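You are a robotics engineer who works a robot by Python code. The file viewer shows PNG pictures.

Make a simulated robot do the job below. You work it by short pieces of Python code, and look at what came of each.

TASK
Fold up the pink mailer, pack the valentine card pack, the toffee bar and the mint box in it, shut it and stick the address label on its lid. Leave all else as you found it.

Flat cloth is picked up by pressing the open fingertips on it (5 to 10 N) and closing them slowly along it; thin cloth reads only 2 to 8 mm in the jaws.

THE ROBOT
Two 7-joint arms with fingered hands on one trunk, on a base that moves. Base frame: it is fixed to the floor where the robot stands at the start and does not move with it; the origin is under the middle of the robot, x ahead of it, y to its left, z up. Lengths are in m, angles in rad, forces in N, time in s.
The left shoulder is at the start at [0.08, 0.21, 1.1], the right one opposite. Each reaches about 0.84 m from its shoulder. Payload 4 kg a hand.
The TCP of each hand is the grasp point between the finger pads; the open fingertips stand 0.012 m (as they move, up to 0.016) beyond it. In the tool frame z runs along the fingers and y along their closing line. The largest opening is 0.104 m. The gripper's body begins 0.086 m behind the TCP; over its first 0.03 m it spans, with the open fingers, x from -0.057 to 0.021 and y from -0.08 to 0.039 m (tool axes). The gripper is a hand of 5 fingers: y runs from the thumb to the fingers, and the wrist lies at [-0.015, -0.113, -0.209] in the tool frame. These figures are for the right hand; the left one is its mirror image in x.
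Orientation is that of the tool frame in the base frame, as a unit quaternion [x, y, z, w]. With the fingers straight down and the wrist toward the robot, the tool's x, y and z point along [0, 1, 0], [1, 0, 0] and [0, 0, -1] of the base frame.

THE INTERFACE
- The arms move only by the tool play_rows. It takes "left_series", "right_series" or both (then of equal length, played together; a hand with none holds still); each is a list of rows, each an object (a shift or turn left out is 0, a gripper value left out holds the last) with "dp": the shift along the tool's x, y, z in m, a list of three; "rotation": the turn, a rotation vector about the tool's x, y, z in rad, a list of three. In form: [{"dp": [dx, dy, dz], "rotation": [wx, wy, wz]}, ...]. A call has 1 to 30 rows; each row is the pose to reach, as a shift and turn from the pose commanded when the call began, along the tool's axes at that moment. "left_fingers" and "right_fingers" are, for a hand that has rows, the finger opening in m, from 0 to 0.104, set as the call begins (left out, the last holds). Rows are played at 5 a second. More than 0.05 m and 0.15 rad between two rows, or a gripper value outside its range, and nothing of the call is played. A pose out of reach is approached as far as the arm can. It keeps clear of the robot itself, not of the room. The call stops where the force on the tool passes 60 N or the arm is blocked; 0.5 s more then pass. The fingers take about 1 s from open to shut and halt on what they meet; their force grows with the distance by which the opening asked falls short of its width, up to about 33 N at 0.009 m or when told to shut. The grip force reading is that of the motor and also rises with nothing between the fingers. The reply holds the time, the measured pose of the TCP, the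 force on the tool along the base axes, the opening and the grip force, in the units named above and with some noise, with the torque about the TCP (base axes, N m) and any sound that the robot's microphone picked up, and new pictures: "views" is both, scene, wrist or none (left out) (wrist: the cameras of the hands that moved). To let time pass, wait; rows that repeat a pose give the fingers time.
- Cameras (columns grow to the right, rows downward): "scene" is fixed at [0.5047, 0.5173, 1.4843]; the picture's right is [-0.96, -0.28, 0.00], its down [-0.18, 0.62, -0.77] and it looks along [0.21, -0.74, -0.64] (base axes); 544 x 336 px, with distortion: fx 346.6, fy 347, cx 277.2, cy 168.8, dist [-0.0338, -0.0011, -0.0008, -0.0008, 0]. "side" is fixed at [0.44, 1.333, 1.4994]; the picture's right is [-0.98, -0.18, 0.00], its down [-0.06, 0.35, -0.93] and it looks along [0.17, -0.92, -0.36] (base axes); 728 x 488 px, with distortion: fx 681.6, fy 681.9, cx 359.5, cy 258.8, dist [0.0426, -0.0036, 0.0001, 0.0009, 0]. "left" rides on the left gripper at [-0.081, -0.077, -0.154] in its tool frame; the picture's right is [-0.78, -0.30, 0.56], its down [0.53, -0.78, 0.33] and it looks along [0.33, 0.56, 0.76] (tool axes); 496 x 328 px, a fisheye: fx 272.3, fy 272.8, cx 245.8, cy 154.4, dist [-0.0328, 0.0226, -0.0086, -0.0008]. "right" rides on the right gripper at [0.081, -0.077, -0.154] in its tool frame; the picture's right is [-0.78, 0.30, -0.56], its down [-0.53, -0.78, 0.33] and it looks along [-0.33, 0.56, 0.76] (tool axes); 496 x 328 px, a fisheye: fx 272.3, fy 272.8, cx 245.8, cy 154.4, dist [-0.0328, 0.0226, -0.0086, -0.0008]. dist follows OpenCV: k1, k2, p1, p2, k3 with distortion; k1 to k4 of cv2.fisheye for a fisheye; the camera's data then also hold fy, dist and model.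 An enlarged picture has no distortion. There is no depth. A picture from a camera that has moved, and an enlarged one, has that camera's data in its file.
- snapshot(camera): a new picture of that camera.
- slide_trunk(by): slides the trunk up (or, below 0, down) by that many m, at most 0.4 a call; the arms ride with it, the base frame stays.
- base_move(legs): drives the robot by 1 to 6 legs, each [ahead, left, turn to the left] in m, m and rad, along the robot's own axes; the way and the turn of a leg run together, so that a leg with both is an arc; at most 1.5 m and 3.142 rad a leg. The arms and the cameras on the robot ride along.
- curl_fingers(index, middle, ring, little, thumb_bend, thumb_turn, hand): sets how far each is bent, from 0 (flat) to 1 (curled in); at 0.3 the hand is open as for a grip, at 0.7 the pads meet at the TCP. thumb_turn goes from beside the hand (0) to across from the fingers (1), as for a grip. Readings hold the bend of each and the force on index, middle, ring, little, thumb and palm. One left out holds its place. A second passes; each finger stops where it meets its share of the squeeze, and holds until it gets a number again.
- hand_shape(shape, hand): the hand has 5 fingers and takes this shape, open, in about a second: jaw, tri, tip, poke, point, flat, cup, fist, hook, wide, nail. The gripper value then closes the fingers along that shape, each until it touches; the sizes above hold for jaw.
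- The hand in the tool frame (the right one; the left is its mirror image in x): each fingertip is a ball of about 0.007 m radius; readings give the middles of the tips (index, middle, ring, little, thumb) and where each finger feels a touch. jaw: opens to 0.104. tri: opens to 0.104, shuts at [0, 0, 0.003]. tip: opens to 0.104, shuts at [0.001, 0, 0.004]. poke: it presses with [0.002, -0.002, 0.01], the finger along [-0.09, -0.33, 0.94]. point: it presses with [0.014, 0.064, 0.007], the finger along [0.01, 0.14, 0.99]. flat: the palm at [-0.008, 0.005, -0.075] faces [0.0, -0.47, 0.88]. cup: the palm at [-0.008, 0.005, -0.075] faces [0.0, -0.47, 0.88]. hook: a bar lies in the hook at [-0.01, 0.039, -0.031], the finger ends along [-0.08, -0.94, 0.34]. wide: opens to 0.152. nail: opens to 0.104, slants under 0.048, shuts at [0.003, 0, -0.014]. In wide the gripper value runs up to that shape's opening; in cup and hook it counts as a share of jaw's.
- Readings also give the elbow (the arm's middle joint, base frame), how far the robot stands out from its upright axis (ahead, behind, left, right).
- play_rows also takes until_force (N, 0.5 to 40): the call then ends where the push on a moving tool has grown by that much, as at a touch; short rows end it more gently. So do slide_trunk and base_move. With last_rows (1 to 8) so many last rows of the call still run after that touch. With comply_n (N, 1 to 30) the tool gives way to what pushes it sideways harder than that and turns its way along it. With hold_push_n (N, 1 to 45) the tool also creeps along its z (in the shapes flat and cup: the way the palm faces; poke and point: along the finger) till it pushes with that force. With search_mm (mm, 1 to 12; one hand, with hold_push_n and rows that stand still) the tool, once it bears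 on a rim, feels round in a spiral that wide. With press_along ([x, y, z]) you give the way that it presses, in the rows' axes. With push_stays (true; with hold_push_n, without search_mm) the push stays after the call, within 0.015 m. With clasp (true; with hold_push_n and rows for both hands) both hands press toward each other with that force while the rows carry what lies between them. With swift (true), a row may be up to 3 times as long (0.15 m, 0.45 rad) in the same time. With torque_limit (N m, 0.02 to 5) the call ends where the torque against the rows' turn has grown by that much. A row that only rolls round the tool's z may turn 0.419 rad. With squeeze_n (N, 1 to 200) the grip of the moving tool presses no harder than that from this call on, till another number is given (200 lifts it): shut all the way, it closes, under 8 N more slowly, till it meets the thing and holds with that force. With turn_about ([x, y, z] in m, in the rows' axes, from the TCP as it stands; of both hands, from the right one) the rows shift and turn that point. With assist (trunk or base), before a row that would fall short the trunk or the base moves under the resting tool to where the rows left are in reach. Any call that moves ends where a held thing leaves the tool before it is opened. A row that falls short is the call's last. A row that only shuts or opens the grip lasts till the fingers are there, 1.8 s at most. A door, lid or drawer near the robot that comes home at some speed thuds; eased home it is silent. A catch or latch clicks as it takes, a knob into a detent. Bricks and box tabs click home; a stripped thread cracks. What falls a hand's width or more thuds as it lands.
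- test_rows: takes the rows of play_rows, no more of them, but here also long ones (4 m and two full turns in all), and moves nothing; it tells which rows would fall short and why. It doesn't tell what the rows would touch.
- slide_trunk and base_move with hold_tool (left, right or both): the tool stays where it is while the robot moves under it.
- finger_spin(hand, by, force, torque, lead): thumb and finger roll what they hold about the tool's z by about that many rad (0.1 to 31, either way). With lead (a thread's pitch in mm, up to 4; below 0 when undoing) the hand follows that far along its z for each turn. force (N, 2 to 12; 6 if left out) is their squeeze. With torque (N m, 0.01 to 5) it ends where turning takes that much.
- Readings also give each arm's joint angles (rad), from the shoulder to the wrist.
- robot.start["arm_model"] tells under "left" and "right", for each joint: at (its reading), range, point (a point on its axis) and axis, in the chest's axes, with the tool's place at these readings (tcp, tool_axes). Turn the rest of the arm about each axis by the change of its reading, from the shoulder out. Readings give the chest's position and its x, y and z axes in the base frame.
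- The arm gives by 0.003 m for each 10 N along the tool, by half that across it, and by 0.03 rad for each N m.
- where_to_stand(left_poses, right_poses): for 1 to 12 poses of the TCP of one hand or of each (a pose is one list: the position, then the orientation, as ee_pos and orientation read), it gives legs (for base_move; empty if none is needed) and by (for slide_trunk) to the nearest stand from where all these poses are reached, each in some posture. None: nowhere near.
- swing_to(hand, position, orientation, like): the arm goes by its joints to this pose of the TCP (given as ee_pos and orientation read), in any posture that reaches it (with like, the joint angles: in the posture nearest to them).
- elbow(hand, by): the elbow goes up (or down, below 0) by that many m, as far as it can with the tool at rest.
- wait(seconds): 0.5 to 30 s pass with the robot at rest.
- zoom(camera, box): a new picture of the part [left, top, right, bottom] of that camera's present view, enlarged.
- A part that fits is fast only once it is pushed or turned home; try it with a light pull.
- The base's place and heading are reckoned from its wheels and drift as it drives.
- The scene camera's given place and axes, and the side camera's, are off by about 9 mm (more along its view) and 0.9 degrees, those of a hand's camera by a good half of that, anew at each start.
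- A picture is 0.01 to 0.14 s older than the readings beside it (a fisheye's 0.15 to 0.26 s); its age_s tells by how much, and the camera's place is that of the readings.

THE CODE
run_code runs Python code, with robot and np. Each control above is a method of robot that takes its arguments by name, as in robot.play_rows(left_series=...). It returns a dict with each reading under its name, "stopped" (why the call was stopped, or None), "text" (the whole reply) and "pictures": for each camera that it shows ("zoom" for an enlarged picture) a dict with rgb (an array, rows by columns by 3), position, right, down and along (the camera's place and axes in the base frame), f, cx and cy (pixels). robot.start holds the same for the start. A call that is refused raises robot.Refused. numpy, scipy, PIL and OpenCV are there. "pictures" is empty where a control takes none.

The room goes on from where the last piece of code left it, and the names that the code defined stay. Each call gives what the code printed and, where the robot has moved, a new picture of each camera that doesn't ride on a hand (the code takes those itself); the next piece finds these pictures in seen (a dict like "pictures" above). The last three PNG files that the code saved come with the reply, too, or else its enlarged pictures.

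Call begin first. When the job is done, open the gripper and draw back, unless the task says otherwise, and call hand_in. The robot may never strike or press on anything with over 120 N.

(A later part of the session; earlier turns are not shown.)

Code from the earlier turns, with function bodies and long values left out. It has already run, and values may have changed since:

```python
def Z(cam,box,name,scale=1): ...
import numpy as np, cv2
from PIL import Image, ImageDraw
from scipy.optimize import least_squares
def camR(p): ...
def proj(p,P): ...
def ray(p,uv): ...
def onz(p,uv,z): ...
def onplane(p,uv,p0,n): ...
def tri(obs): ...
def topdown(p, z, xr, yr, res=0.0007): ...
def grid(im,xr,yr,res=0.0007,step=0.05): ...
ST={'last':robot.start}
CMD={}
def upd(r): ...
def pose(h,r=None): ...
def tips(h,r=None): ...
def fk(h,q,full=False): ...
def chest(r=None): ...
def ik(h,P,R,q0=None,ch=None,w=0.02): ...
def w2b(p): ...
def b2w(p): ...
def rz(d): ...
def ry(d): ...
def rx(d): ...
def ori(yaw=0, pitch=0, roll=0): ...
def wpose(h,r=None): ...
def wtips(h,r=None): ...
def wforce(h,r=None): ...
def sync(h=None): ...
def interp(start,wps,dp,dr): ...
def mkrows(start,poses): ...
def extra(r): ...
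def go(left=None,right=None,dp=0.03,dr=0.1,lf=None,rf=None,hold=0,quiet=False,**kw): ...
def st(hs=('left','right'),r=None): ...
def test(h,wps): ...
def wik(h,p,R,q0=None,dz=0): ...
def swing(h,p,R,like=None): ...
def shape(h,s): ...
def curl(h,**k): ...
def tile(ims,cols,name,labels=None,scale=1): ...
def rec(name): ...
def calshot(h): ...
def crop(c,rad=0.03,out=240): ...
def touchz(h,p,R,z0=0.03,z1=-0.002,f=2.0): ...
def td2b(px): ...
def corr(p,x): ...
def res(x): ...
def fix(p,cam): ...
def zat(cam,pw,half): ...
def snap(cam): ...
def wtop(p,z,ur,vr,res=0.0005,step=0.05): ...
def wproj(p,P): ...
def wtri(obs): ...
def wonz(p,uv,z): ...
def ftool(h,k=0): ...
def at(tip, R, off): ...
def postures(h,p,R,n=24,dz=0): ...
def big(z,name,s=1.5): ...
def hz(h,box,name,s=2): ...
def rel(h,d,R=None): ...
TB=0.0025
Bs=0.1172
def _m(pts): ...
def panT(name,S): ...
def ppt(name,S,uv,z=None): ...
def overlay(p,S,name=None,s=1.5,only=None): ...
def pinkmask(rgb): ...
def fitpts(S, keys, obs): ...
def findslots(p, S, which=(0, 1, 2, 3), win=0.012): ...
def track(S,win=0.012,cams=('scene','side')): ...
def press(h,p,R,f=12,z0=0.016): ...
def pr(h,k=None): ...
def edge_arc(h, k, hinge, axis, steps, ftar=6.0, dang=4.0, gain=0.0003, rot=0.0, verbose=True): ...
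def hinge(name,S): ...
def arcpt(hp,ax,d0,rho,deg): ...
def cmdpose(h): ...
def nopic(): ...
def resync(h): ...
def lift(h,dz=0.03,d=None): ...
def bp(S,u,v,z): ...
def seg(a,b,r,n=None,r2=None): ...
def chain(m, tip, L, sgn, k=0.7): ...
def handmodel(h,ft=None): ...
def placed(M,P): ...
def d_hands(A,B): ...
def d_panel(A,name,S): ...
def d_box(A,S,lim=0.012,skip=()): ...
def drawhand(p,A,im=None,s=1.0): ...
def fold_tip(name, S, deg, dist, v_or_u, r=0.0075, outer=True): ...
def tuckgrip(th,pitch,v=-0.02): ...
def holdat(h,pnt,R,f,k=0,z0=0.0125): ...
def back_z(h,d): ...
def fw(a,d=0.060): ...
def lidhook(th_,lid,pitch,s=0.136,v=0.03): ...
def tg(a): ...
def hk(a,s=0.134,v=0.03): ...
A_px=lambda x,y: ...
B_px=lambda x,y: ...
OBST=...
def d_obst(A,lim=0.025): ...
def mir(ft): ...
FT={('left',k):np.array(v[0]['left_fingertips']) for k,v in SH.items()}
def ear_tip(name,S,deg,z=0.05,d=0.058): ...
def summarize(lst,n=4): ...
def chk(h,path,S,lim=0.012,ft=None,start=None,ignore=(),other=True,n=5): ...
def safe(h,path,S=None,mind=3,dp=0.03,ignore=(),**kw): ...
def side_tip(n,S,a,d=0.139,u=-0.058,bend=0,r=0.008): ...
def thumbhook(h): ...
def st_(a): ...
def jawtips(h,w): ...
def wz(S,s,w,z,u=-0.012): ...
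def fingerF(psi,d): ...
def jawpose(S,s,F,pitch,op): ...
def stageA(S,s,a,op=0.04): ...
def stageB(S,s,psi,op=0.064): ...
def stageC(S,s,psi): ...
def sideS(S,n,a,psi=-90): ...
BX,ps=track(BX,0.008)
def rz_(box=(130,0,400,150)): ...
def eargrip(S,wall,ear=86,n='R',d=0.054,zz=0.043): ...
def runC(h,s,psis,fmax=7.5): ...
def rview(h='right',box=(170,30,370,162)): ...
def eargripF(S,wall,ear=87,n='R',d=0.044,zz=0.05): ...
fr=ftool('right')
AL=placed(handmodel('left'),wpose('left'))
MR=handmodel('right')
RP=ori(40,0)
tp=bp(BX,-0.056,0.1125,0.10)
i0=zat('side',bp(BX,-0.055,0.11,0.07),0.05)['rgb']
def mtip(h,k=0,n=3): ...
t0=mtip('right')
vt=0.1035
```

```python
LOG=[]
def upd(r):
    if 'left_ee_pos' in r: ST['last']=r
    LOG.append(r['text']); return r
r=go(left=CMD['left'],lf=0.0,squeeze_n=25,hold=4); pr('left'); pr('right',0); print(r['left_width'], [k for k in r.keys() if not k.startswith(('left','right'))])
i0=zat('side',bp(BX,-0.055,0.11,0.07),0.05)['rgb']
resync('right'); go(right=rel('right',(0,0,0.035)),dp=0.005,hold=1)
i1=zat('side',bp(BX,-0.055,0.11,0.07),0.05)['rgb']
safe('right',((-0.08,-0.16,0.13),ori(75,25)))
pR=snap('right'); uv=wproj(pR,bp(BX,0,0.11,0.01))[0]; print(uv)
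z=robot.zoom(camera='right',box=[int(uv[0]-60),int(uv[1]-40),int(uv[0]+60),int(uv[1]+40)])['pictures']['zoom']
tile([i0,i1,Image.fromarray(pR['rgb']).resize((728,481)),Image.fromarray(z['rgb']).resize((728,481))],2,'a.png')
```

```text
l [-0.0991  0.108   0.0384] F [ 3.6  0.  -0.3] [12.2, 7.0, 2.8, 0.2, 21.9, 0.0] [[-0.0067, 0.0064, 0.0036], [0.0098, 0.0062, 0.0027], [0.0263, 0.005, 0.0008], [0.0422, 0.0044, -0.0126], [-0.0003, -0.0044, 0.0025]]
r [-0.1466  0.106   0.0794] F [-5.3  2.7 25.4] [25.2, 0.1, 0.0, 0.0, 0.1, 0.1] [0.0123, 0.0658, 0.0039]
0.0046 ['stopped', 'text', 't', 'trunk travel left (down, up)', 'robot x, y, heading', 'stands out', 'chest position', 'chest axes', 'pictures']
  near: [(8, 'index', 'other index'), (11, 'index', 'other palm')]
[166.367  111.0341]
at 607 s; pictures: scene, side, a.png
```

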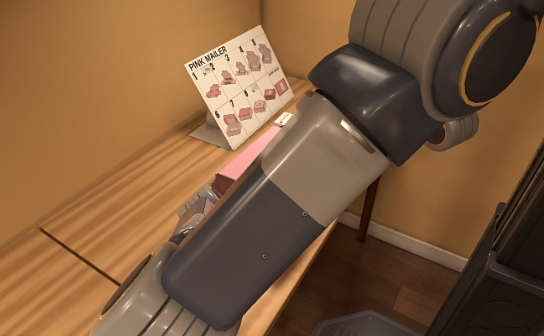

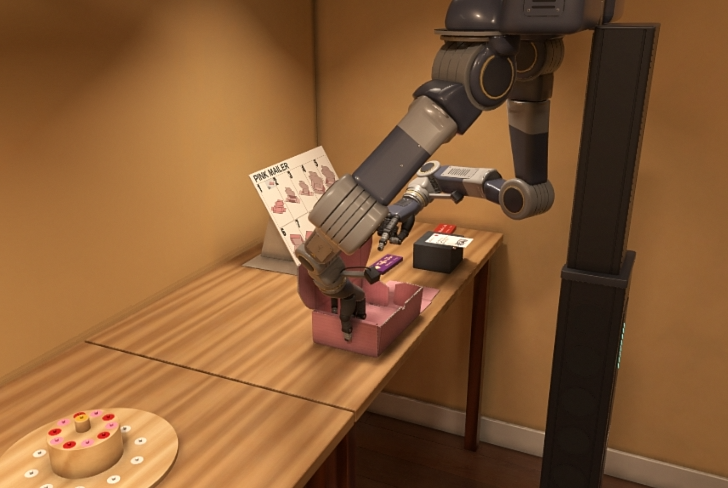

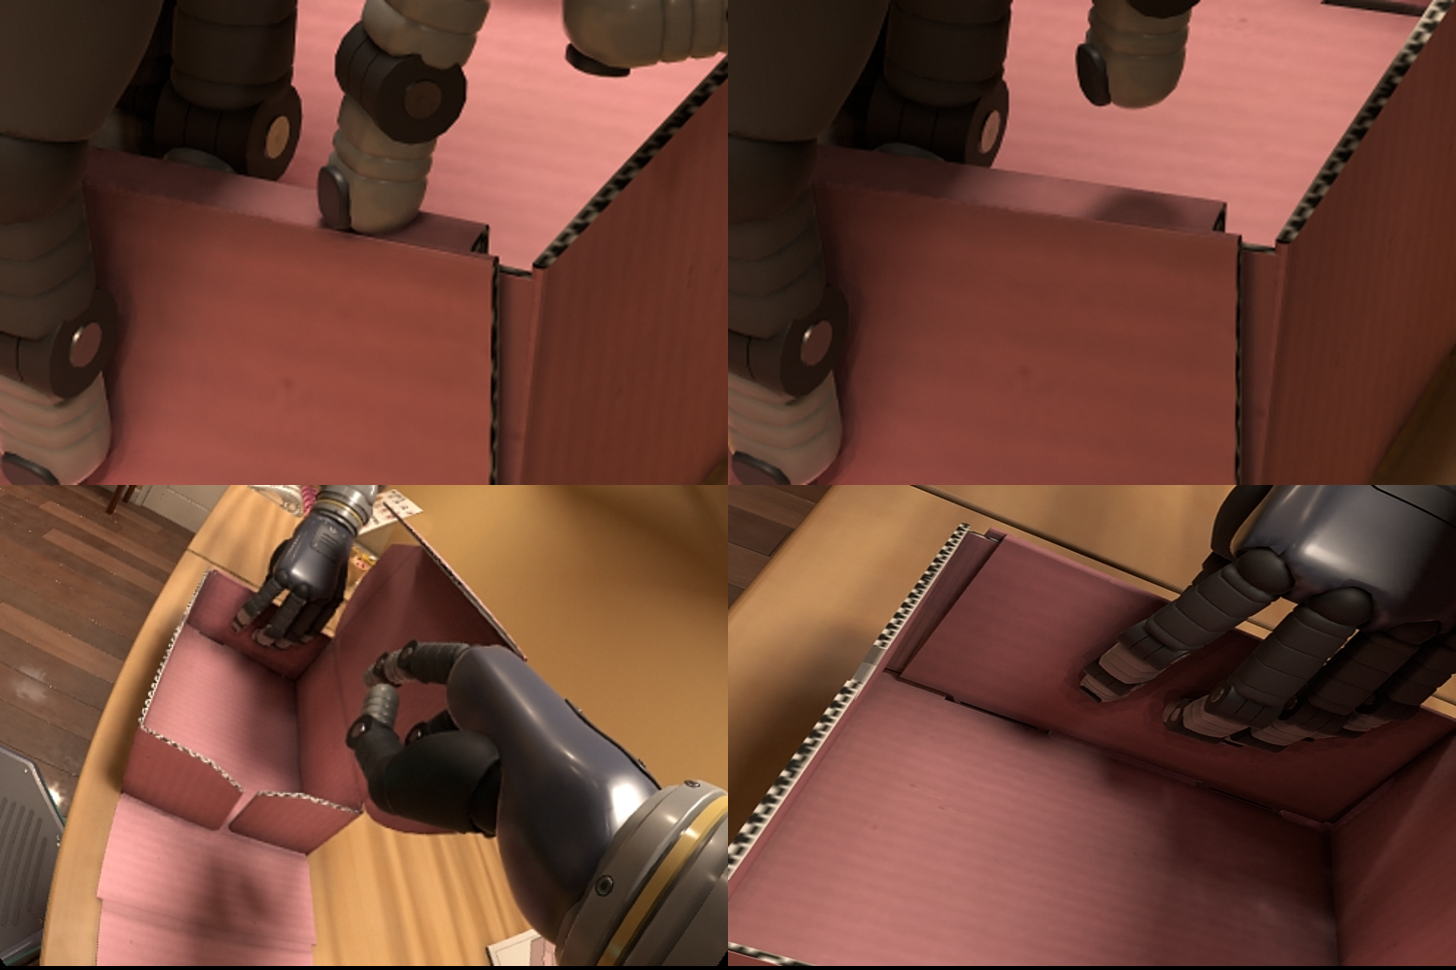

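```python
import inspect
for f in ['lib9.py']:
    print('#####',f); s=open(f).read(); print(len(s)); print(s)
print(BX); st()
```

```text
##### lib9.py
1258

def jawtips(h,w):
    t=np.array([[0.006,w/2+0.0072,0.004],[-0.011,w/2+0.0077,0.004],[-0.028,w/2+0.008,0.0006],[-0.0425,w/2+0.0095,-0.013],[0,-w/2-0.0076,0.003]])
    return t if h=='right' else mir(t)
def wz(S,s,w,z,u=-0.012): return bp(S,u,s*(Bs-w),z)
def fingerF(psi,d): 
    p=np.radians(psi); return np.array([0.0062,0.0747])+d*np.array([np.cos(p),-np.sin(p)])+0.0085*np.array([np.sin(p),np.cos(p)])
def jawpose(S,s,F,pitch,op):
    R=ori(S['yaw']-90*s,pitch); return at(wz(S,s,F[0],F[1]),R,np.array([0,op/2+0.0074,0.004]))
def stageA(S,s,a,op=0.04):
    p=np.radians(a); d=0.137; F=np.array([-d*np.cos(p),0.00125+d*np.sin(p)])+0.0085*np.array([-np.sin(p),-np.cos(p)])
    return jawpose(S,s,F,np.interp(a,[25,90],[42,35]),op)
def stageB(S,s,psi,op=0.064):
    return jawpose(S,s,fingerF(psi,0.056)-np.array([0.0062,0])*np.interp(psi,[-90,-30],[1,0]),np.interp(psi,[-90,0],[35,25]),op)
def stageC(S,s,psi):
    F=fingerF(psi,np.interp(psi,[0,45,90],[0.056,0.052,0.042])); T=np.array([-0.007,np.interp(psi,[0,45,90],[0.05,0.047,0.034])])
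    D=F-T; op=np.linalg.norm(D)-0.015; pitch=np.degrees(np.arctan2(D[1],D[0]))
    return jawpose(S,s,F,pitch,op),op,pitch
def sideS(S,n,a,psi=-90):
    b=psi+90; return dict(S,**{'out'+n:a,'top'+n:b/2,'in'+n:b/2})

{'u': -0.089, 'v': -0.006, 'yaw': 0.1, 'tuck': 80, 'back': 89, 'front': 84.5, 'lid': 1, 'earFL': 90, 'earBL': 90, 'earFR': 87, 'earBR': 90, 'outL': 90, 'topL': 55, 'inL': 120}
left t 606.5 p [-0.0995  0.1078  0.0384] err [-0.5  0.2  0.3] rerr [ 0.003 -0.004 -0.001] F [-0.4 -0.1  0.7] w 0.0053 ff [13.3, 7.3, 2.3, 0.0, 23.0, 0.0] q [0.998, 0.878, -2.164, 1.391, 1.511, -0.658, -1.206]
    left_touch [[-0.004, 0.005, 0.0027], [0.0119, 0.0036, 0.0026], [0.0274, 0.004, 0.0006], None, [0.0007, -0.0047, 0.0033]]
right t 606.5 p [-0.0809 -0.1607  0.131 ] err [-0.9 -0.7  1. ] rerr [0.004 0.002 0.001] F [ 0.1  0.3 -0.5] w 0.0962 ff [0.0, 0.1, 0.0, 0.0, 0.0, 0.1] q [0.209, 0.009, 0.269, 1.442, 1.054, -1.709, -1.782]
at 607 s; pictures: none, as the robot has not moved
```

```python
a=zat('scene',(-0.09,0,0.05),0.25); b=zat('side',(-0.09,0,0.05),0.25)
c=snap('right'); d=snap('left')
tile([a['rgb'],b['rgb']],2,'a.png'); tile([c['rgb'],d['rgb']],2,'b.png',scale=1.5)
print(a['rgb'].shape)
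print(FT.keys()); print(OBST)
```

```text
(333, 544, 3)
dict_keys([('left', 'jaw'), ('left', 'nail'), ('left', 'nail45'), ('left', 'nail20'), ('left', 'nail0'), ('left', 'poke'), ('left', 'point'), ('left', 'flat'), ('left', 'hook'), ('left', 'fist'), ('left', 'tip'), ('left', 'tip0'), ('right', 'jaw'), ('right', 'nail'), ('right', 'nail45'), ('right', 'nail20'), ('right', 'nail0'), ('right', 'poke'), ('right', 'point'), ('right', 'flat'), ('right', 'hook'), ('right', 'fist'), ('right', 'tip'), ('right', 'tip0'), ('right', 'thumbhook'), ('left', 'thumbhook')])
{'disp': ((-0.195, -0.505, 0), (-0.05, -0.385, 0.076)), 'toffee': ((-0.006, -0.435, 0), (0.05, -0.3, 0.013)), 'mint': ((0.113, -0.49, 0), (0.168, -0.405, 0.022))}
at 607 s; pictures: a.png, b.png
```

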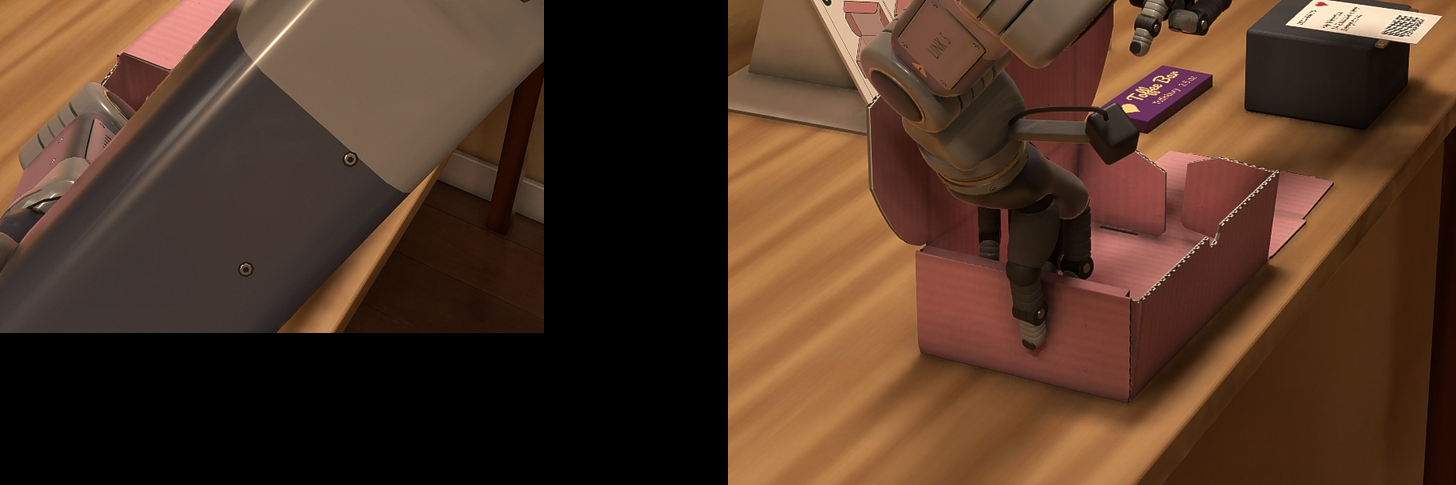

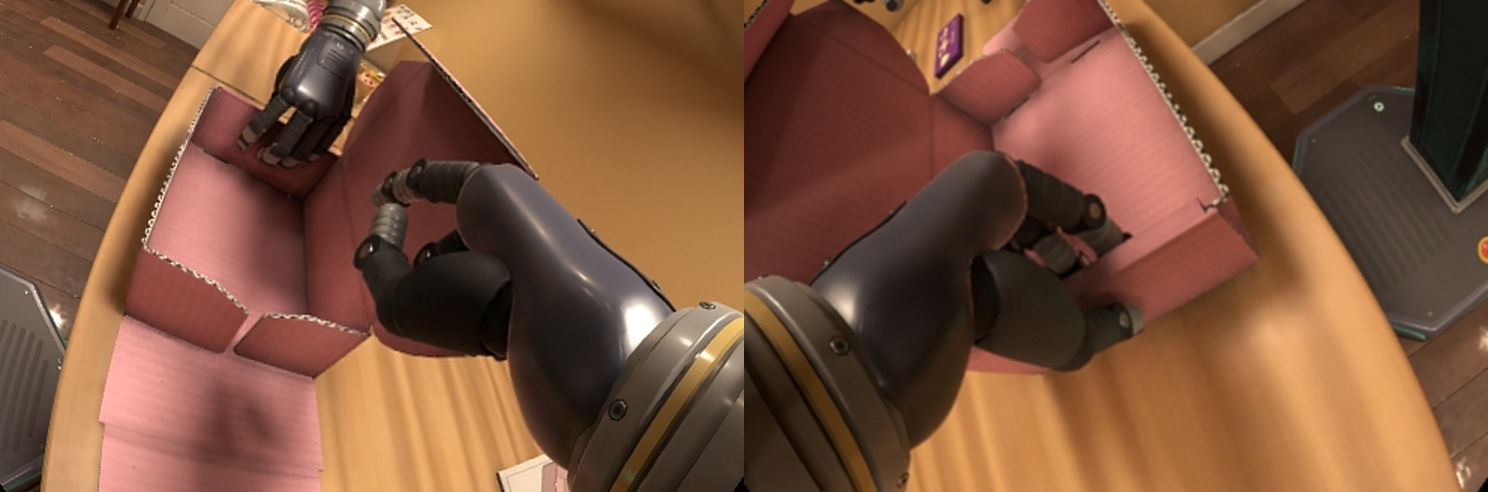

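```python
z=robot.zoom(camera='right',box=[110,50,240,136])['pictures']['zoom']
big(z,'a.png',2.5)
z2=zat('side',(-0.09,0.115,0.04),0.11); big(z2,'b.png',1.6)
z3=robot.zoom(camera='left',box=[200,110,360,216])['pictures']['zoom']
big(z3,'c.png',2.2)
print(robot.start['text'][:3000])
```

```text
t: 0.0
left_ee_pos: [0.4241, -0.0578, 1.0509]
left_orientation: [0.707, 0.707, 0.0, -0.001]
left_wrist_force: [0.3, -0.2, 0.0]
left_moment: [-0.01, -0.02, 0.02]
left_width: 0.1037
left_grasp_force: 0.0
left_shape: jaw
left_bend: [0.3, 0.3, 0.3, 0.3, 0.3, 0.97]
left_finger forces: [0.0, 0.1, 0.0, 0.1, 0.1, 0.0]
left_fingertips: [[-0.0062, 0.0584, 0.0032], [0.0104, 0.0596, 0.0035], [0.0281, 0.0601, -0.0005], [0.0434, 0.0567, -0.0193], [-0.0003, -0.0587, 0.0015]]
left_joint angles: [-1.183, 1.257, 0.438, 1.66, -1.079, -2.012, 0.023]
left_elbow: [0.1772, -0.051, 0.9898]
right_ee_pos: [0.3141, -0.4708, 1.0459]
right_orientation: [0.707, 0.707, 0.0, -0.001]
right_wrist_force: [-0.2, 0.6, 0.0]
right_moment: [0.02, -0.01, -0.01]
right_width: 0.1033
right_grasp_force: 0.0
right_shape: jaw
right_bend: [0.3, 0.3, 0.3, 0.3, 0.3, 0.97]
right_finger forces: [0.1, 0.0, 0.1, 0.0, 0.0, 0.0]
right_fingertips: [[0.0059, 0.0578, 0.0034], [-0.011, 0.0597, 0.0038], [-0.028, 0.0588, 0.0001], [-0.0431, 0.0577, -0.0189], [0.0005, -0.0595, 0.0015]]
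right_joint angles: [1.602, 1.253, -0.501, 1.822, 1.426, -2.012, -0.051]
right_elbow: [0.0635, -0.4912, 0.9903]
trunk travel left (down, up): [-0.475, 0.365]
robot x, y, heading: [-0.0006, -0.0003, -0.002]
stands out: [0.5, 0.27, 0.292, 0.552]
chest position: [0.0029, -0.0019, 1.1006]
chest axes: [[1.0, 0.0, -0.0016], [0.0, 1.0, 0.0021], [0.0016, -0.0021, 1.0]]
at 607 s; pictures: a.png, b.png, c.png
```

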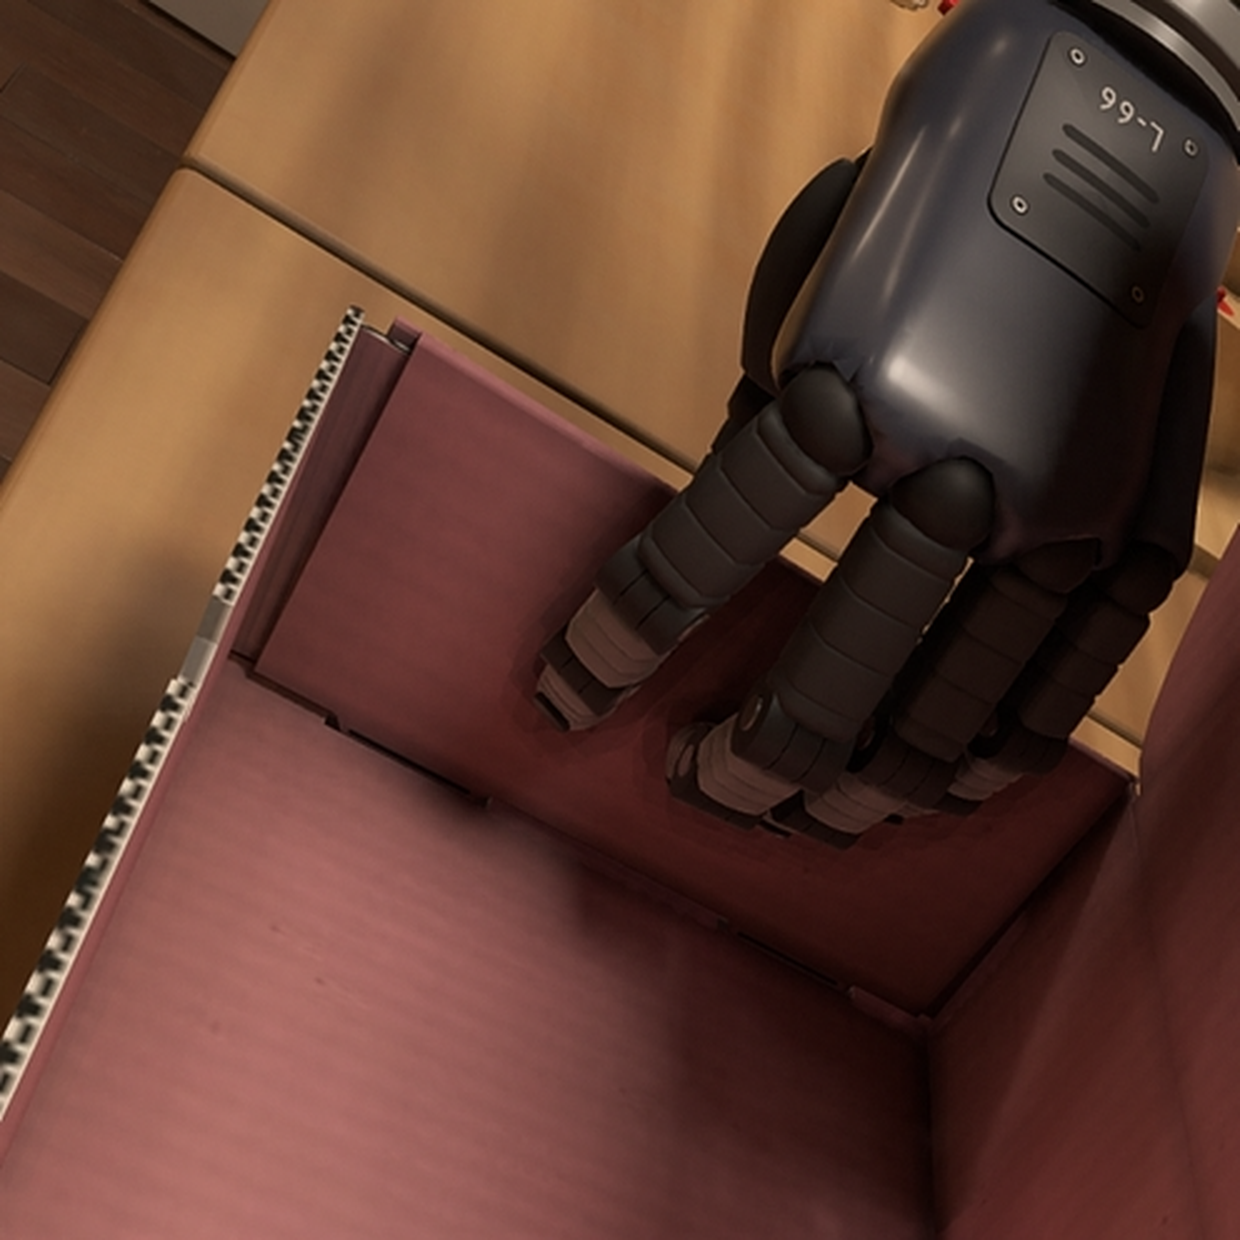

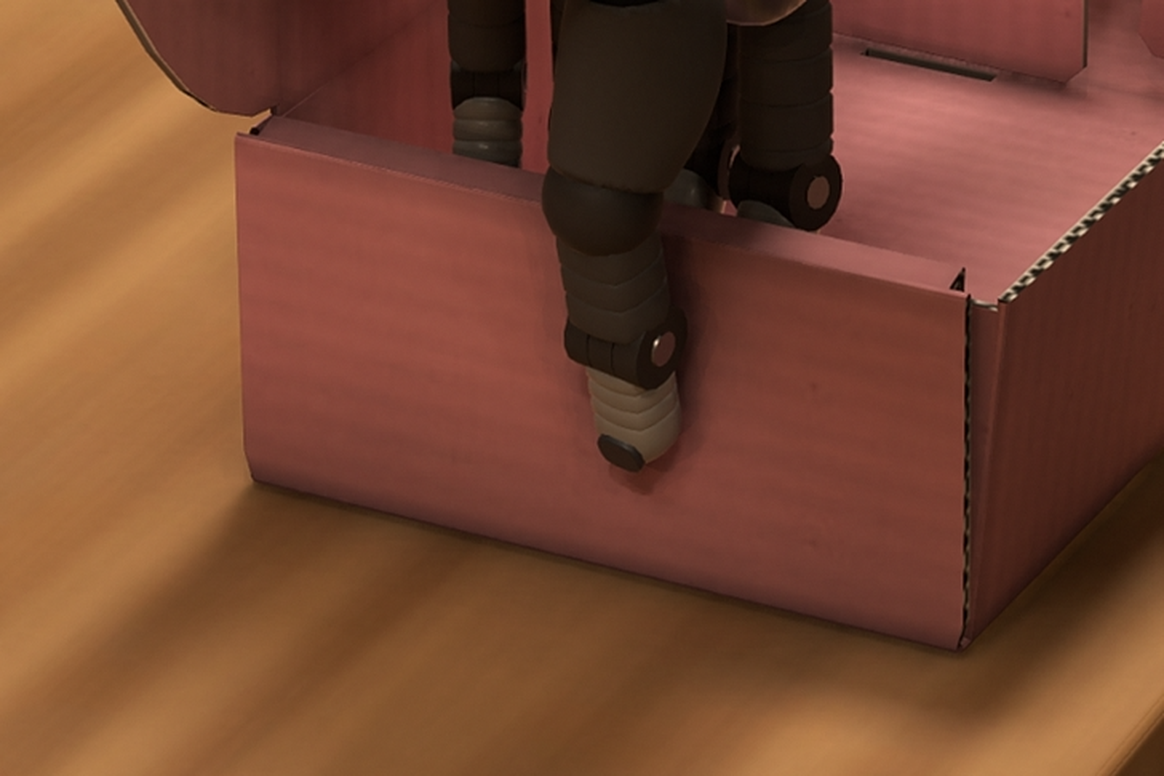

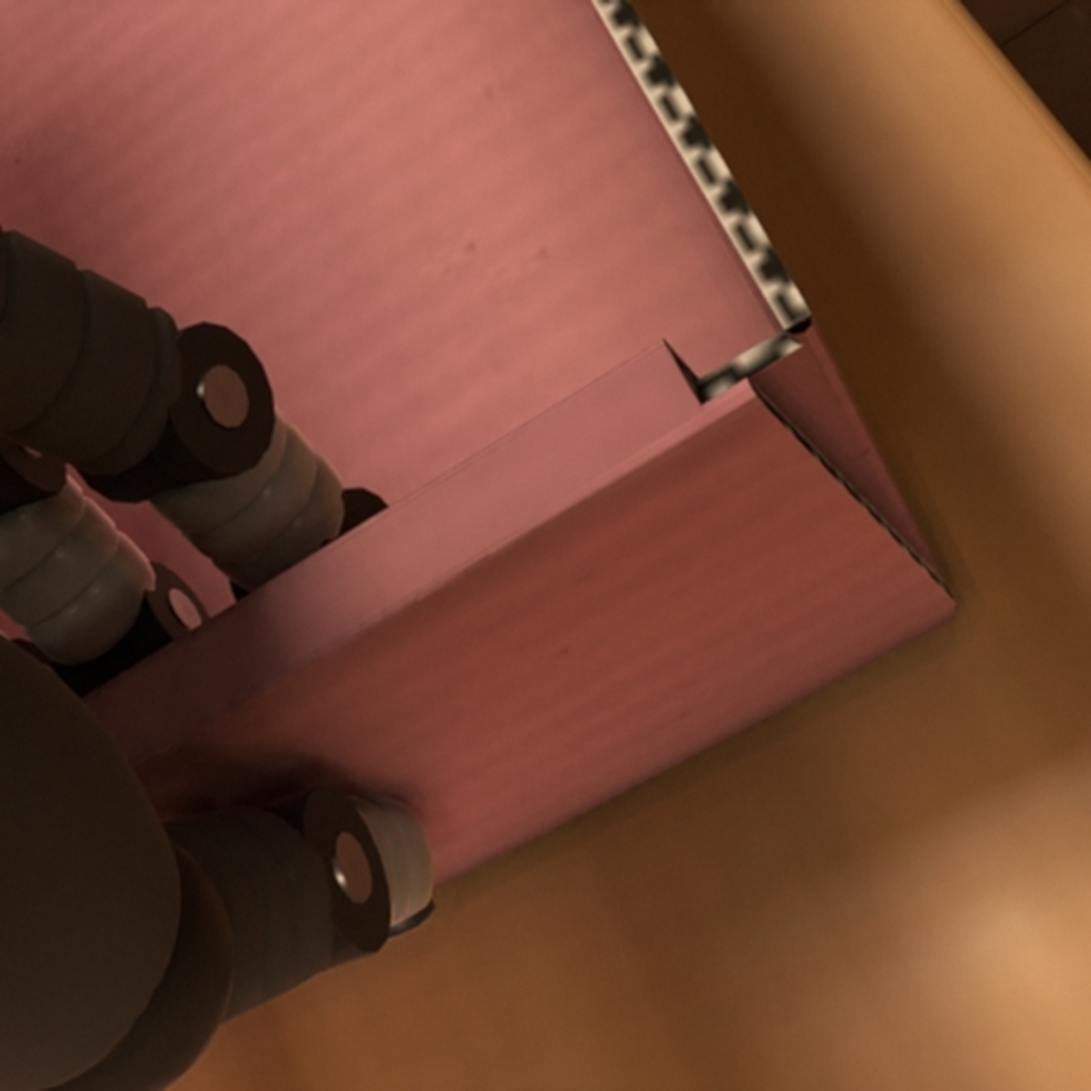

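```python
print(len(LOG),type(LOG[-1]))
import collections
cnt=collections.Counter()
for i,r in enumerate(LOG):
    t=r['text'] if isinstance(r,dict) and 'text' in r else str(r)
    if 'click' in t or 'sound' in t or 'hear' in t or 'thud' in t: print(i,t[:20],[l for l in t.split('\n') if 'click' in l or 'sound' in l or 'hear' in l or 'thud' in l])
print(LOG[-1] if not isinstance(LOG[-1],dict) else LOG[-1].keys())
print(ST['last']['text'])
```

```text
3 <class 'str'>
t: 606.5
left_ee_pos: [0.6951, 0.0672, 0.8394]
left_orientation: [0.99, -0.135, 0.006, -0.031]
left_wrist_force: [-0.4, 0.0, 0.7]
left_moment: [0.03, 0.03, -0.06]
left_width: 0.0053
left_grasp_force: 25.5
left_shape: jaw
left_bend: [0.7, 0.7, 0.69, 0.7, 0.69, 1.0]
left_finger forces: [13.3, 7.3, 2.3, 0.0, 23.0, 0.0]
left_fingertips: [[-0.0046, 0.009, 0.0029], [0.0107, 0.0082, 0.0021], [0.0269, 0.0087, 0.0005], [0.0415, 0.0094, -0.0132], [0.0014, -0.0098, 0.0026]]
left_touch: [[-0.004, 0.005, 0.0027], [0.0119, 0.0036, 0.0026], [0.0274, 0.004, 0.0006], -, [0.0007, -0.0047, 0.0033]]
left_joint angles: [0.998, 0.878, -2.164, 1.391, 1.511, -0.658, -1.206]
left_elbow: [0.6281, 0.3986, 1.2058]
right_ee_pos: [0.6438, -0.1971, 0.932]
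right_orientation: [0.252, 0.943, 0.211, 0.055]
right_wrist_force: [0.2, 0.3, -0.5]
right_moment: [0.02, -0.02, -0.03]
right_width: 0.0962
right_grasp_force: 0.1
right_shape: point
right_bend: [0.29, 1.0, 1.0, 1.0, 0.99, 0.87]
right_finger forces: [0.0, 0.1, 0.0, 0.0, 0.0, 0.1]
right_fingertips: [[0.0151, 0.0625, -0.0002], [-0.0099, -0.0077, -0.0575], [-0.0257, -0.0095, -0.0634], [-0.0367, -0.0102, -0.0672], [0.0182, 0.0314, -0.0265]]
right_joint angles: [0.209, 0.009, 0.269, 1.442, 1.054, -1.709, -1.782]
right_elbow: [0.3411, -0.1656, 1.0899]
right joints allow a turn about the tool's z of: [1.745, -2.443]
trunk travel left (down, up): [-0.765, 0.075]
robot x, y, heading: [0.3288, 0.0458, -0.267]
stands out: [0.423, 0.27, 0.489, 0.395]
chest position: [0.3314, 0.0443, 1.3906]
chest axes: [[0.9653, -0.2613, -0.0013], [0.2613, 0.9653, -0.0004], [0.0013, 0.0, 1.0]]
t: 606.5
left_ee_pos: [0.6951, 0.0672, 0.8394]
left_orientation: [0.99, -0.135, 0.006, -0.031]
left_wrist_force: [-0.4, 0.0, 0.7]
left_moment: [0.03, 0.03, -0.06]
left_width: 0.0053
left_grasp_force: 25.5
left_shape: jaw
left_bend: [0.7, 0.7, 0.69, 0.7, 0.69, 1.0]
left_finger forces: [13.3, 7.3, 2.3, 0.0, 23.0, 0.0]
left_fingertips: [[-0.0046, 0.009, 0.0029], [0.0107, 0.0082, 0.0021], [0.0269, 0.0087, 0.0005], [0.0415, 0.0094, -0.0132], [0.0014, -0.0098, 0.0026]]
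left_touch: [[-0.004, 0.005, 0.0027], [0.0119, 0.0036, 0.0026], [0.0274, 0.004, 0.0006], -, [0.0007, -0.0047, 0.0033]]
left_joint angles: [0.998, 0.878, -2.164, 1.391, 1.511, -0.658, -1.206]
left_elbow: [0.6281, 0.3986, 1.2058]
right_ee_pos: [0.6438, -0.1971, 0.932]
right_orientation: [0.252, 0.943, 0.211, 0.055]
right_wrist_force: [0.2, 0.3, -0.5]
right_moment: [0.02, -0.02, -0.03]
right_width: 0.0962
right_grasp_force: 0.1
right_shape: point
right_bend: [0.29, 1.0, 1.0, 1.0, 0.99, 0.87]
right_finger forces: [0.0, 0.1, 0.0, 0.0, 0.0, 0.1]
right_fingertips: [[0.0151, 0.0625, -0.0002], [-0.0099, -0.0077, -0.0575], [-0.0257, -0.0095, -0.0634], [-0.0367, -0.0102, -0.0672], [0.0182, 0.0314, -0.0265]]
right_joint angles: [0.209, 0.009, 0.269, 1.442, 1.054, -1.709, -1.782]
right_elbow: [0.3411, -0.1656, 1.0899]
right joints allow a turn about the tool's z of: [1.745, -2.443]
trunk travel left (down, up): [-0.765, 0.075]
robot x, y, heading: [0.3288, 0.0458, -0.267]
stands out: [0.423, 0.27, 0.489, 0.395]
chest position: [0.3314, 0.0443, 1.3906]
chest axes: [[0.9653, -0.2613, -0.0013], [0.2613, 0.9653, -0.0004], [0.0013, 0.0, 1.0]]
at 607 s; pictures: none, as the robot has not moved
```

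```python
def zr(box=[110,50,240,136],cam='right'): return robot.zoom(camera=cam,box=box)['pictures']['zoom']
za=zr([125,92,215,152])
r=go(left=CMD['left'],lf=0.012,hold=4); st('left'); print(r['left_fingertips'])
zb=zr([125,92,215,152])
tile([za['rgb'],zb['rgb']],2,'a.png',scale=1.5)
z2=zat('side',(-0.09,0.115,0.04),0.11); big(z2,'b.png',1.4)
nopic()
```

```text
left t 608.3 p [-0.0993  0.1073  0.0387] err [-0.3 -0.3  0.6] rerr [0.003 0.    0.001] F [ 0.1 -0.8 -0.5] w 0.0107 ff [0.2, 0.4, 0.1, 0.1, 0.2, 0.1] q [0.997, 0.878, -2.162, 1.388, 1.515, -0.66, -1.208]
    left_touch [None, [0.0112, 0.0038, 0.0037], None, None, None]
[[-0.004, 0.0113, 0.003], [0.0107, 0.0103, 0.0027], [0.0273, 0.0117, 0.0007], [0.0418, 0.0126, -0.0129], [0.0003, -0.0138, 0.0029]]
at 608 s; pictures: scene, side, a.png, b.png
```

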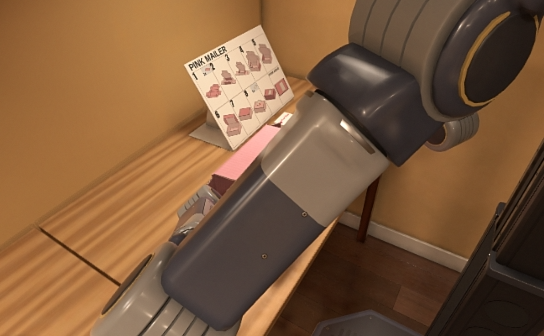

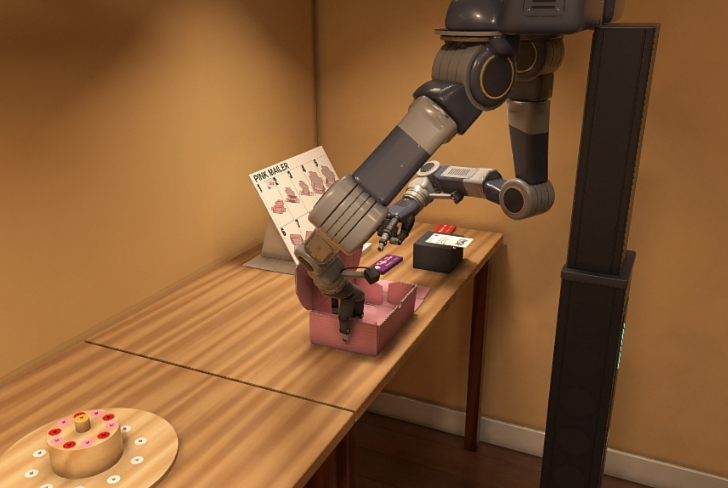

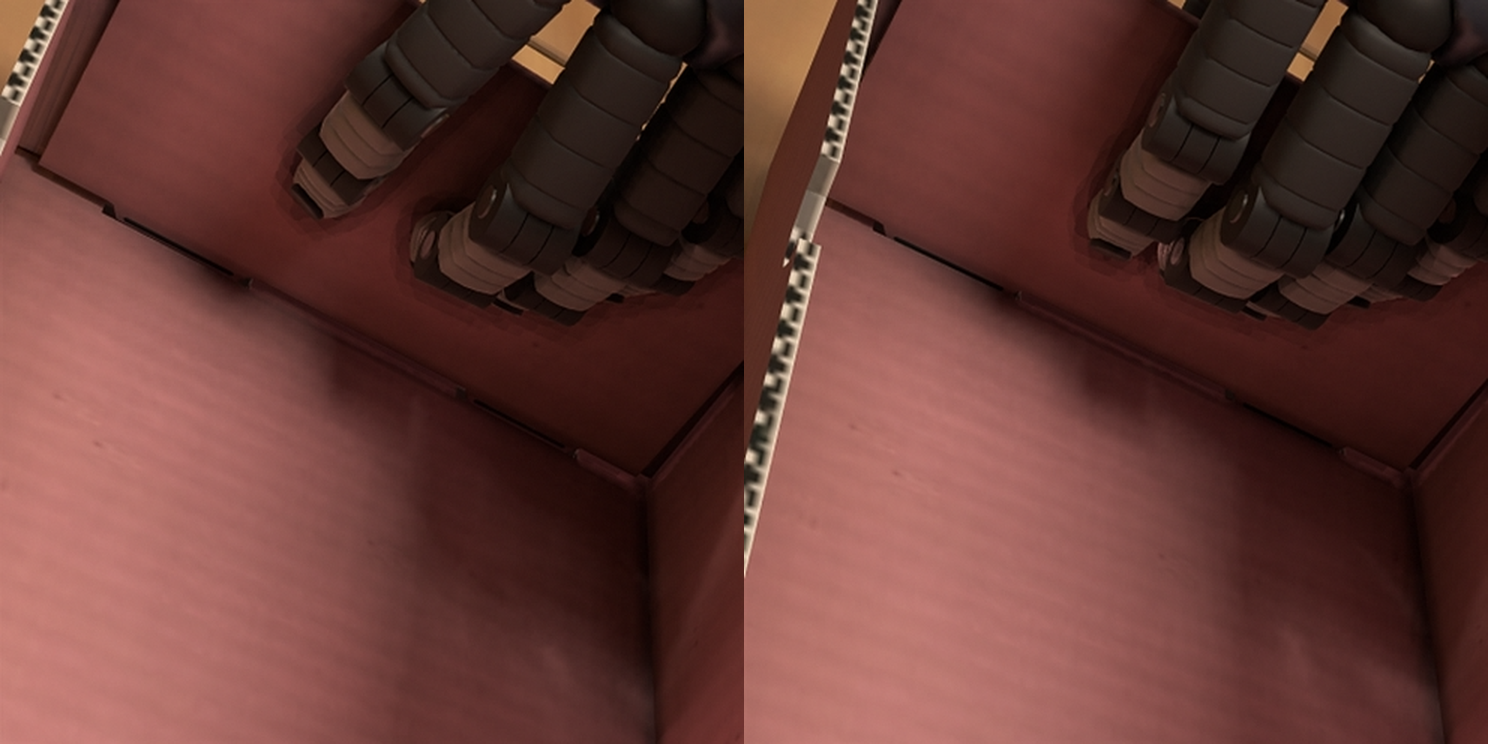

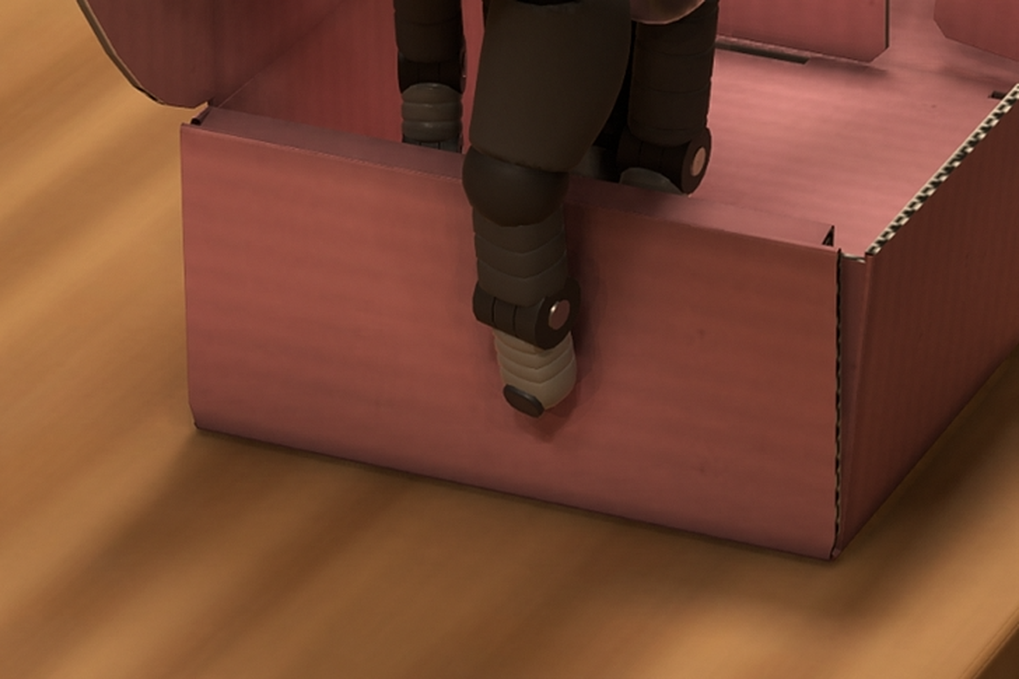

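```python
r=go(left=CMD['left'],lf=0.035,hold=4); st('left')
zb=zr([125,92,215,152]); zc=zr([100,40,250,140])
tile([zb['rgb'],zc['rgb']],2,'a.png',scale=1.5)
z2=zat('side',(-0.09,0.0,0.04),0.2); big(z2,'b.png',1.6)
print([k for k in r.keys()])
```

```text
left t 610.0 p [-0.0994  0.1074  0.0387] err [-0.3 -0.2  0.6] rerr [0.003 0.    0.001] F [ 0.  -0.4  0.9] w 0.0349 ff [0.0, 0.0, 0.0, 0.0, 0.1, 0.0] q [0.997, 0.878, -2.162, 1.388, 1.515, -0.66, -1.208]
['stopped', 'text', 't', 'left_ee_pos', 'left_orientation', 'left_wrist_force', 'left_mean force', 'left_moment', 'left_width', 'left_grasp_force', 'left_shape', 'left_bend', 'left_finger forces', 'left_fingertips', 'left_joint angles', 'left_elbow', 'right_ee_pos', 'right_orientation', 'right_wrist_force', 'right_mean force', 'right_moment', 'right_width', 'right_grasp_force', 'right_shape', 'right_bend', 'right_finger forces', 'right_fingertips', 'right_joint angles', 'right_elbow', "left joints allow a turn about the tool's z of", 'trunk travel left (down, up)', 'robot x, y, heading', 'stands out', 'chest position', 'chest axes', 'pictures']
at 610 s; pictures: scene, side, a.png, b.png
```

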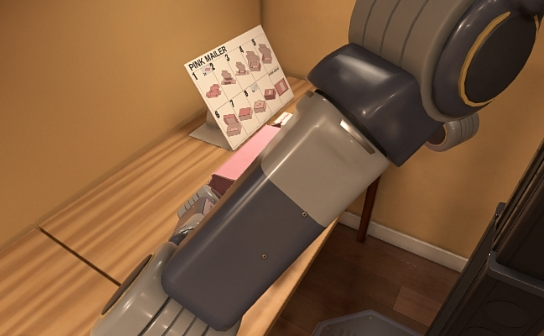

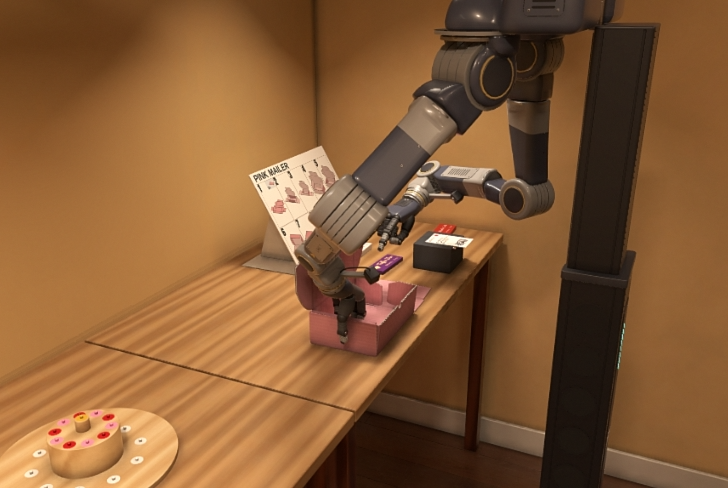

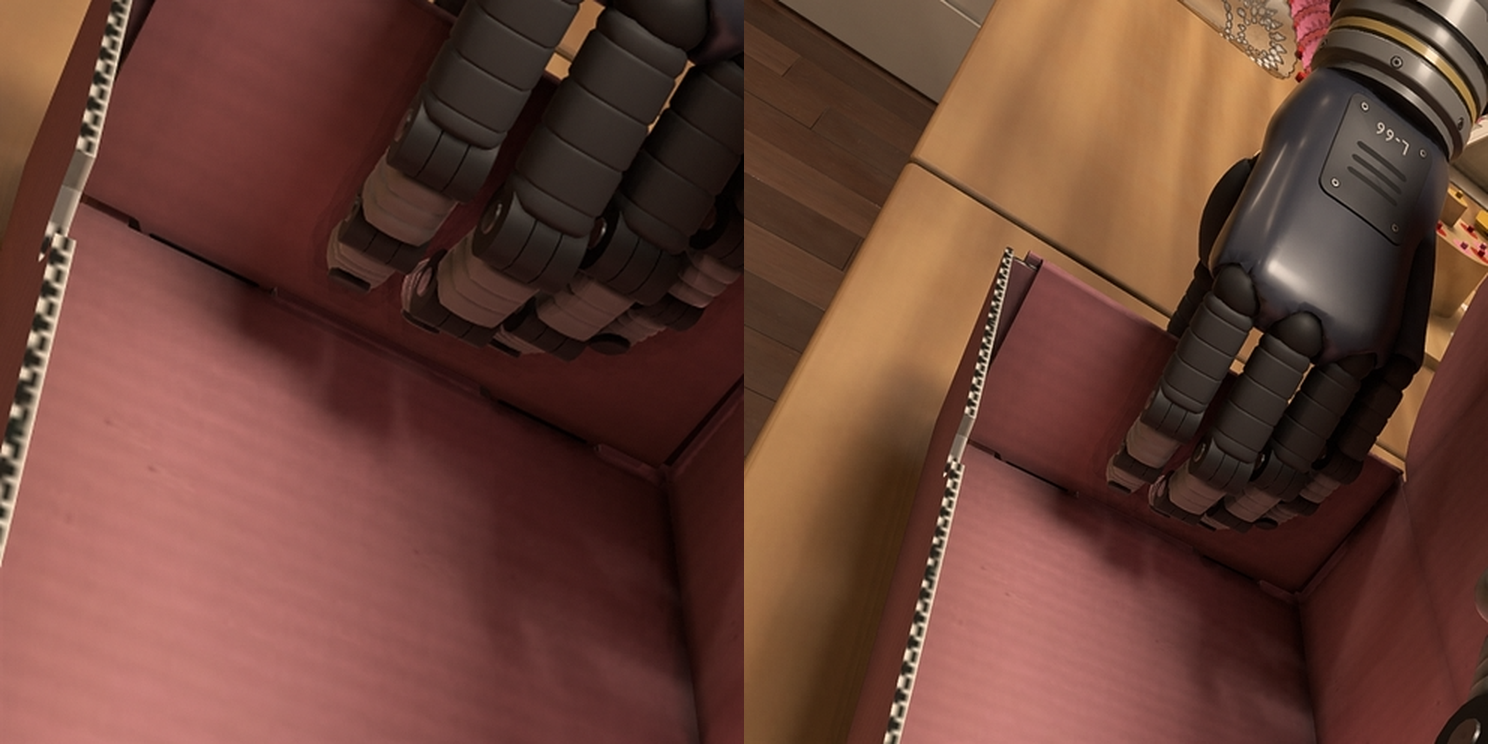

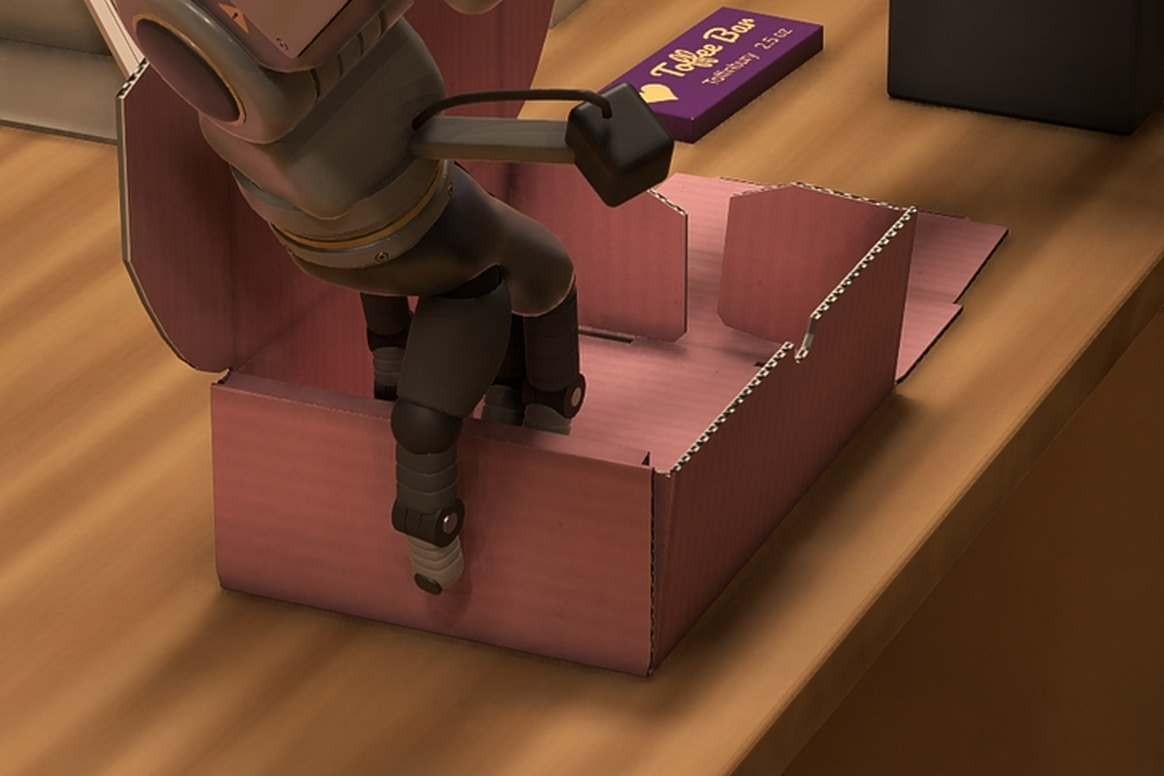

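```python
KNOWN=set(r.keys())|{'left_touch','right_touch',"right joints allow a turn about the tool's z of"}
def upd(r):
    if 'left_ee_pos' in r: ST['last']=r
    LOG.append(r['text'])
    nk=[k for k in r.keys() if k not in KNOWN]
    if nk: print('  ** keys:',{k:r[k] for k in nk})
    return r
s=1.6
P=lambda x,y:((x+0.5)/s-0.5,(y+0.5)/s-0.5)
def fit2(S,keys,obs):
    # obs: (pic,pixel,panel,(u,v),z)
    sc=np.array([0.001 if k in ('u','v') else 1. for k in keys])
    def f(x):
        T=dict(S); T.update(dict(zip(keys,x*sc))); o=[]
        for p,px,pan,uv,z in obs:
            Q=ppt(pan,T,uv,z); dd=np.linalg.norm(w2b(Q)-p['position']); o+=list((wproj(p,Q)[0]-np.array(px))/p['f']*dd*1000)
        return np.array(o)
    s=least_squares(f,np.array([S.get(k,0) for k in keys])/sc)
    T=dict(S); T.update({k:round(float(v),4) for k,v in zip(keys,s.x*sc)}); return T,np.round(s.fun,1)
obs=[(z2,P(218,585),'outL',(.078,Bs),0),(z2,P(648,673),'outL',(-.078,Bs),0),(z2,P(212,383),'outL',(.078,.1905),0),(z2,P(650,467),'outL',(-.078,.1905),0),
(z2,P(674,473),'front',(-.149,.115),0),(z2,P(917,209),'front',(-.149,-.115),0),(z2,P(1008,228),'outR',(-.078,-.1905),TB)]
T,e=fit2(BX,['u','v','yaw','outL','front'],obs[:6]); print(T,e)
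overlay(z2,T,'a.png',1.6)
```

```text
{'u': -0.0837, 'v': -0.0048, 'yaw': 1.4305, 'tuck': 80, 'back': 89, 'front': 84.3927, 'lid': 1, 'earFL': 90, 'earBL': 90, 'earFR': 87, 'earBR': 90, 'outL': 91.2752, 'topL': 55, 'inL': 120} [-0.9 -0.2  0.4  1.1 -0.5 -0.1  0.6  0.2 -0.1 -0.4  0.6 -1.1]
at 610 s; pictures: a.png
```

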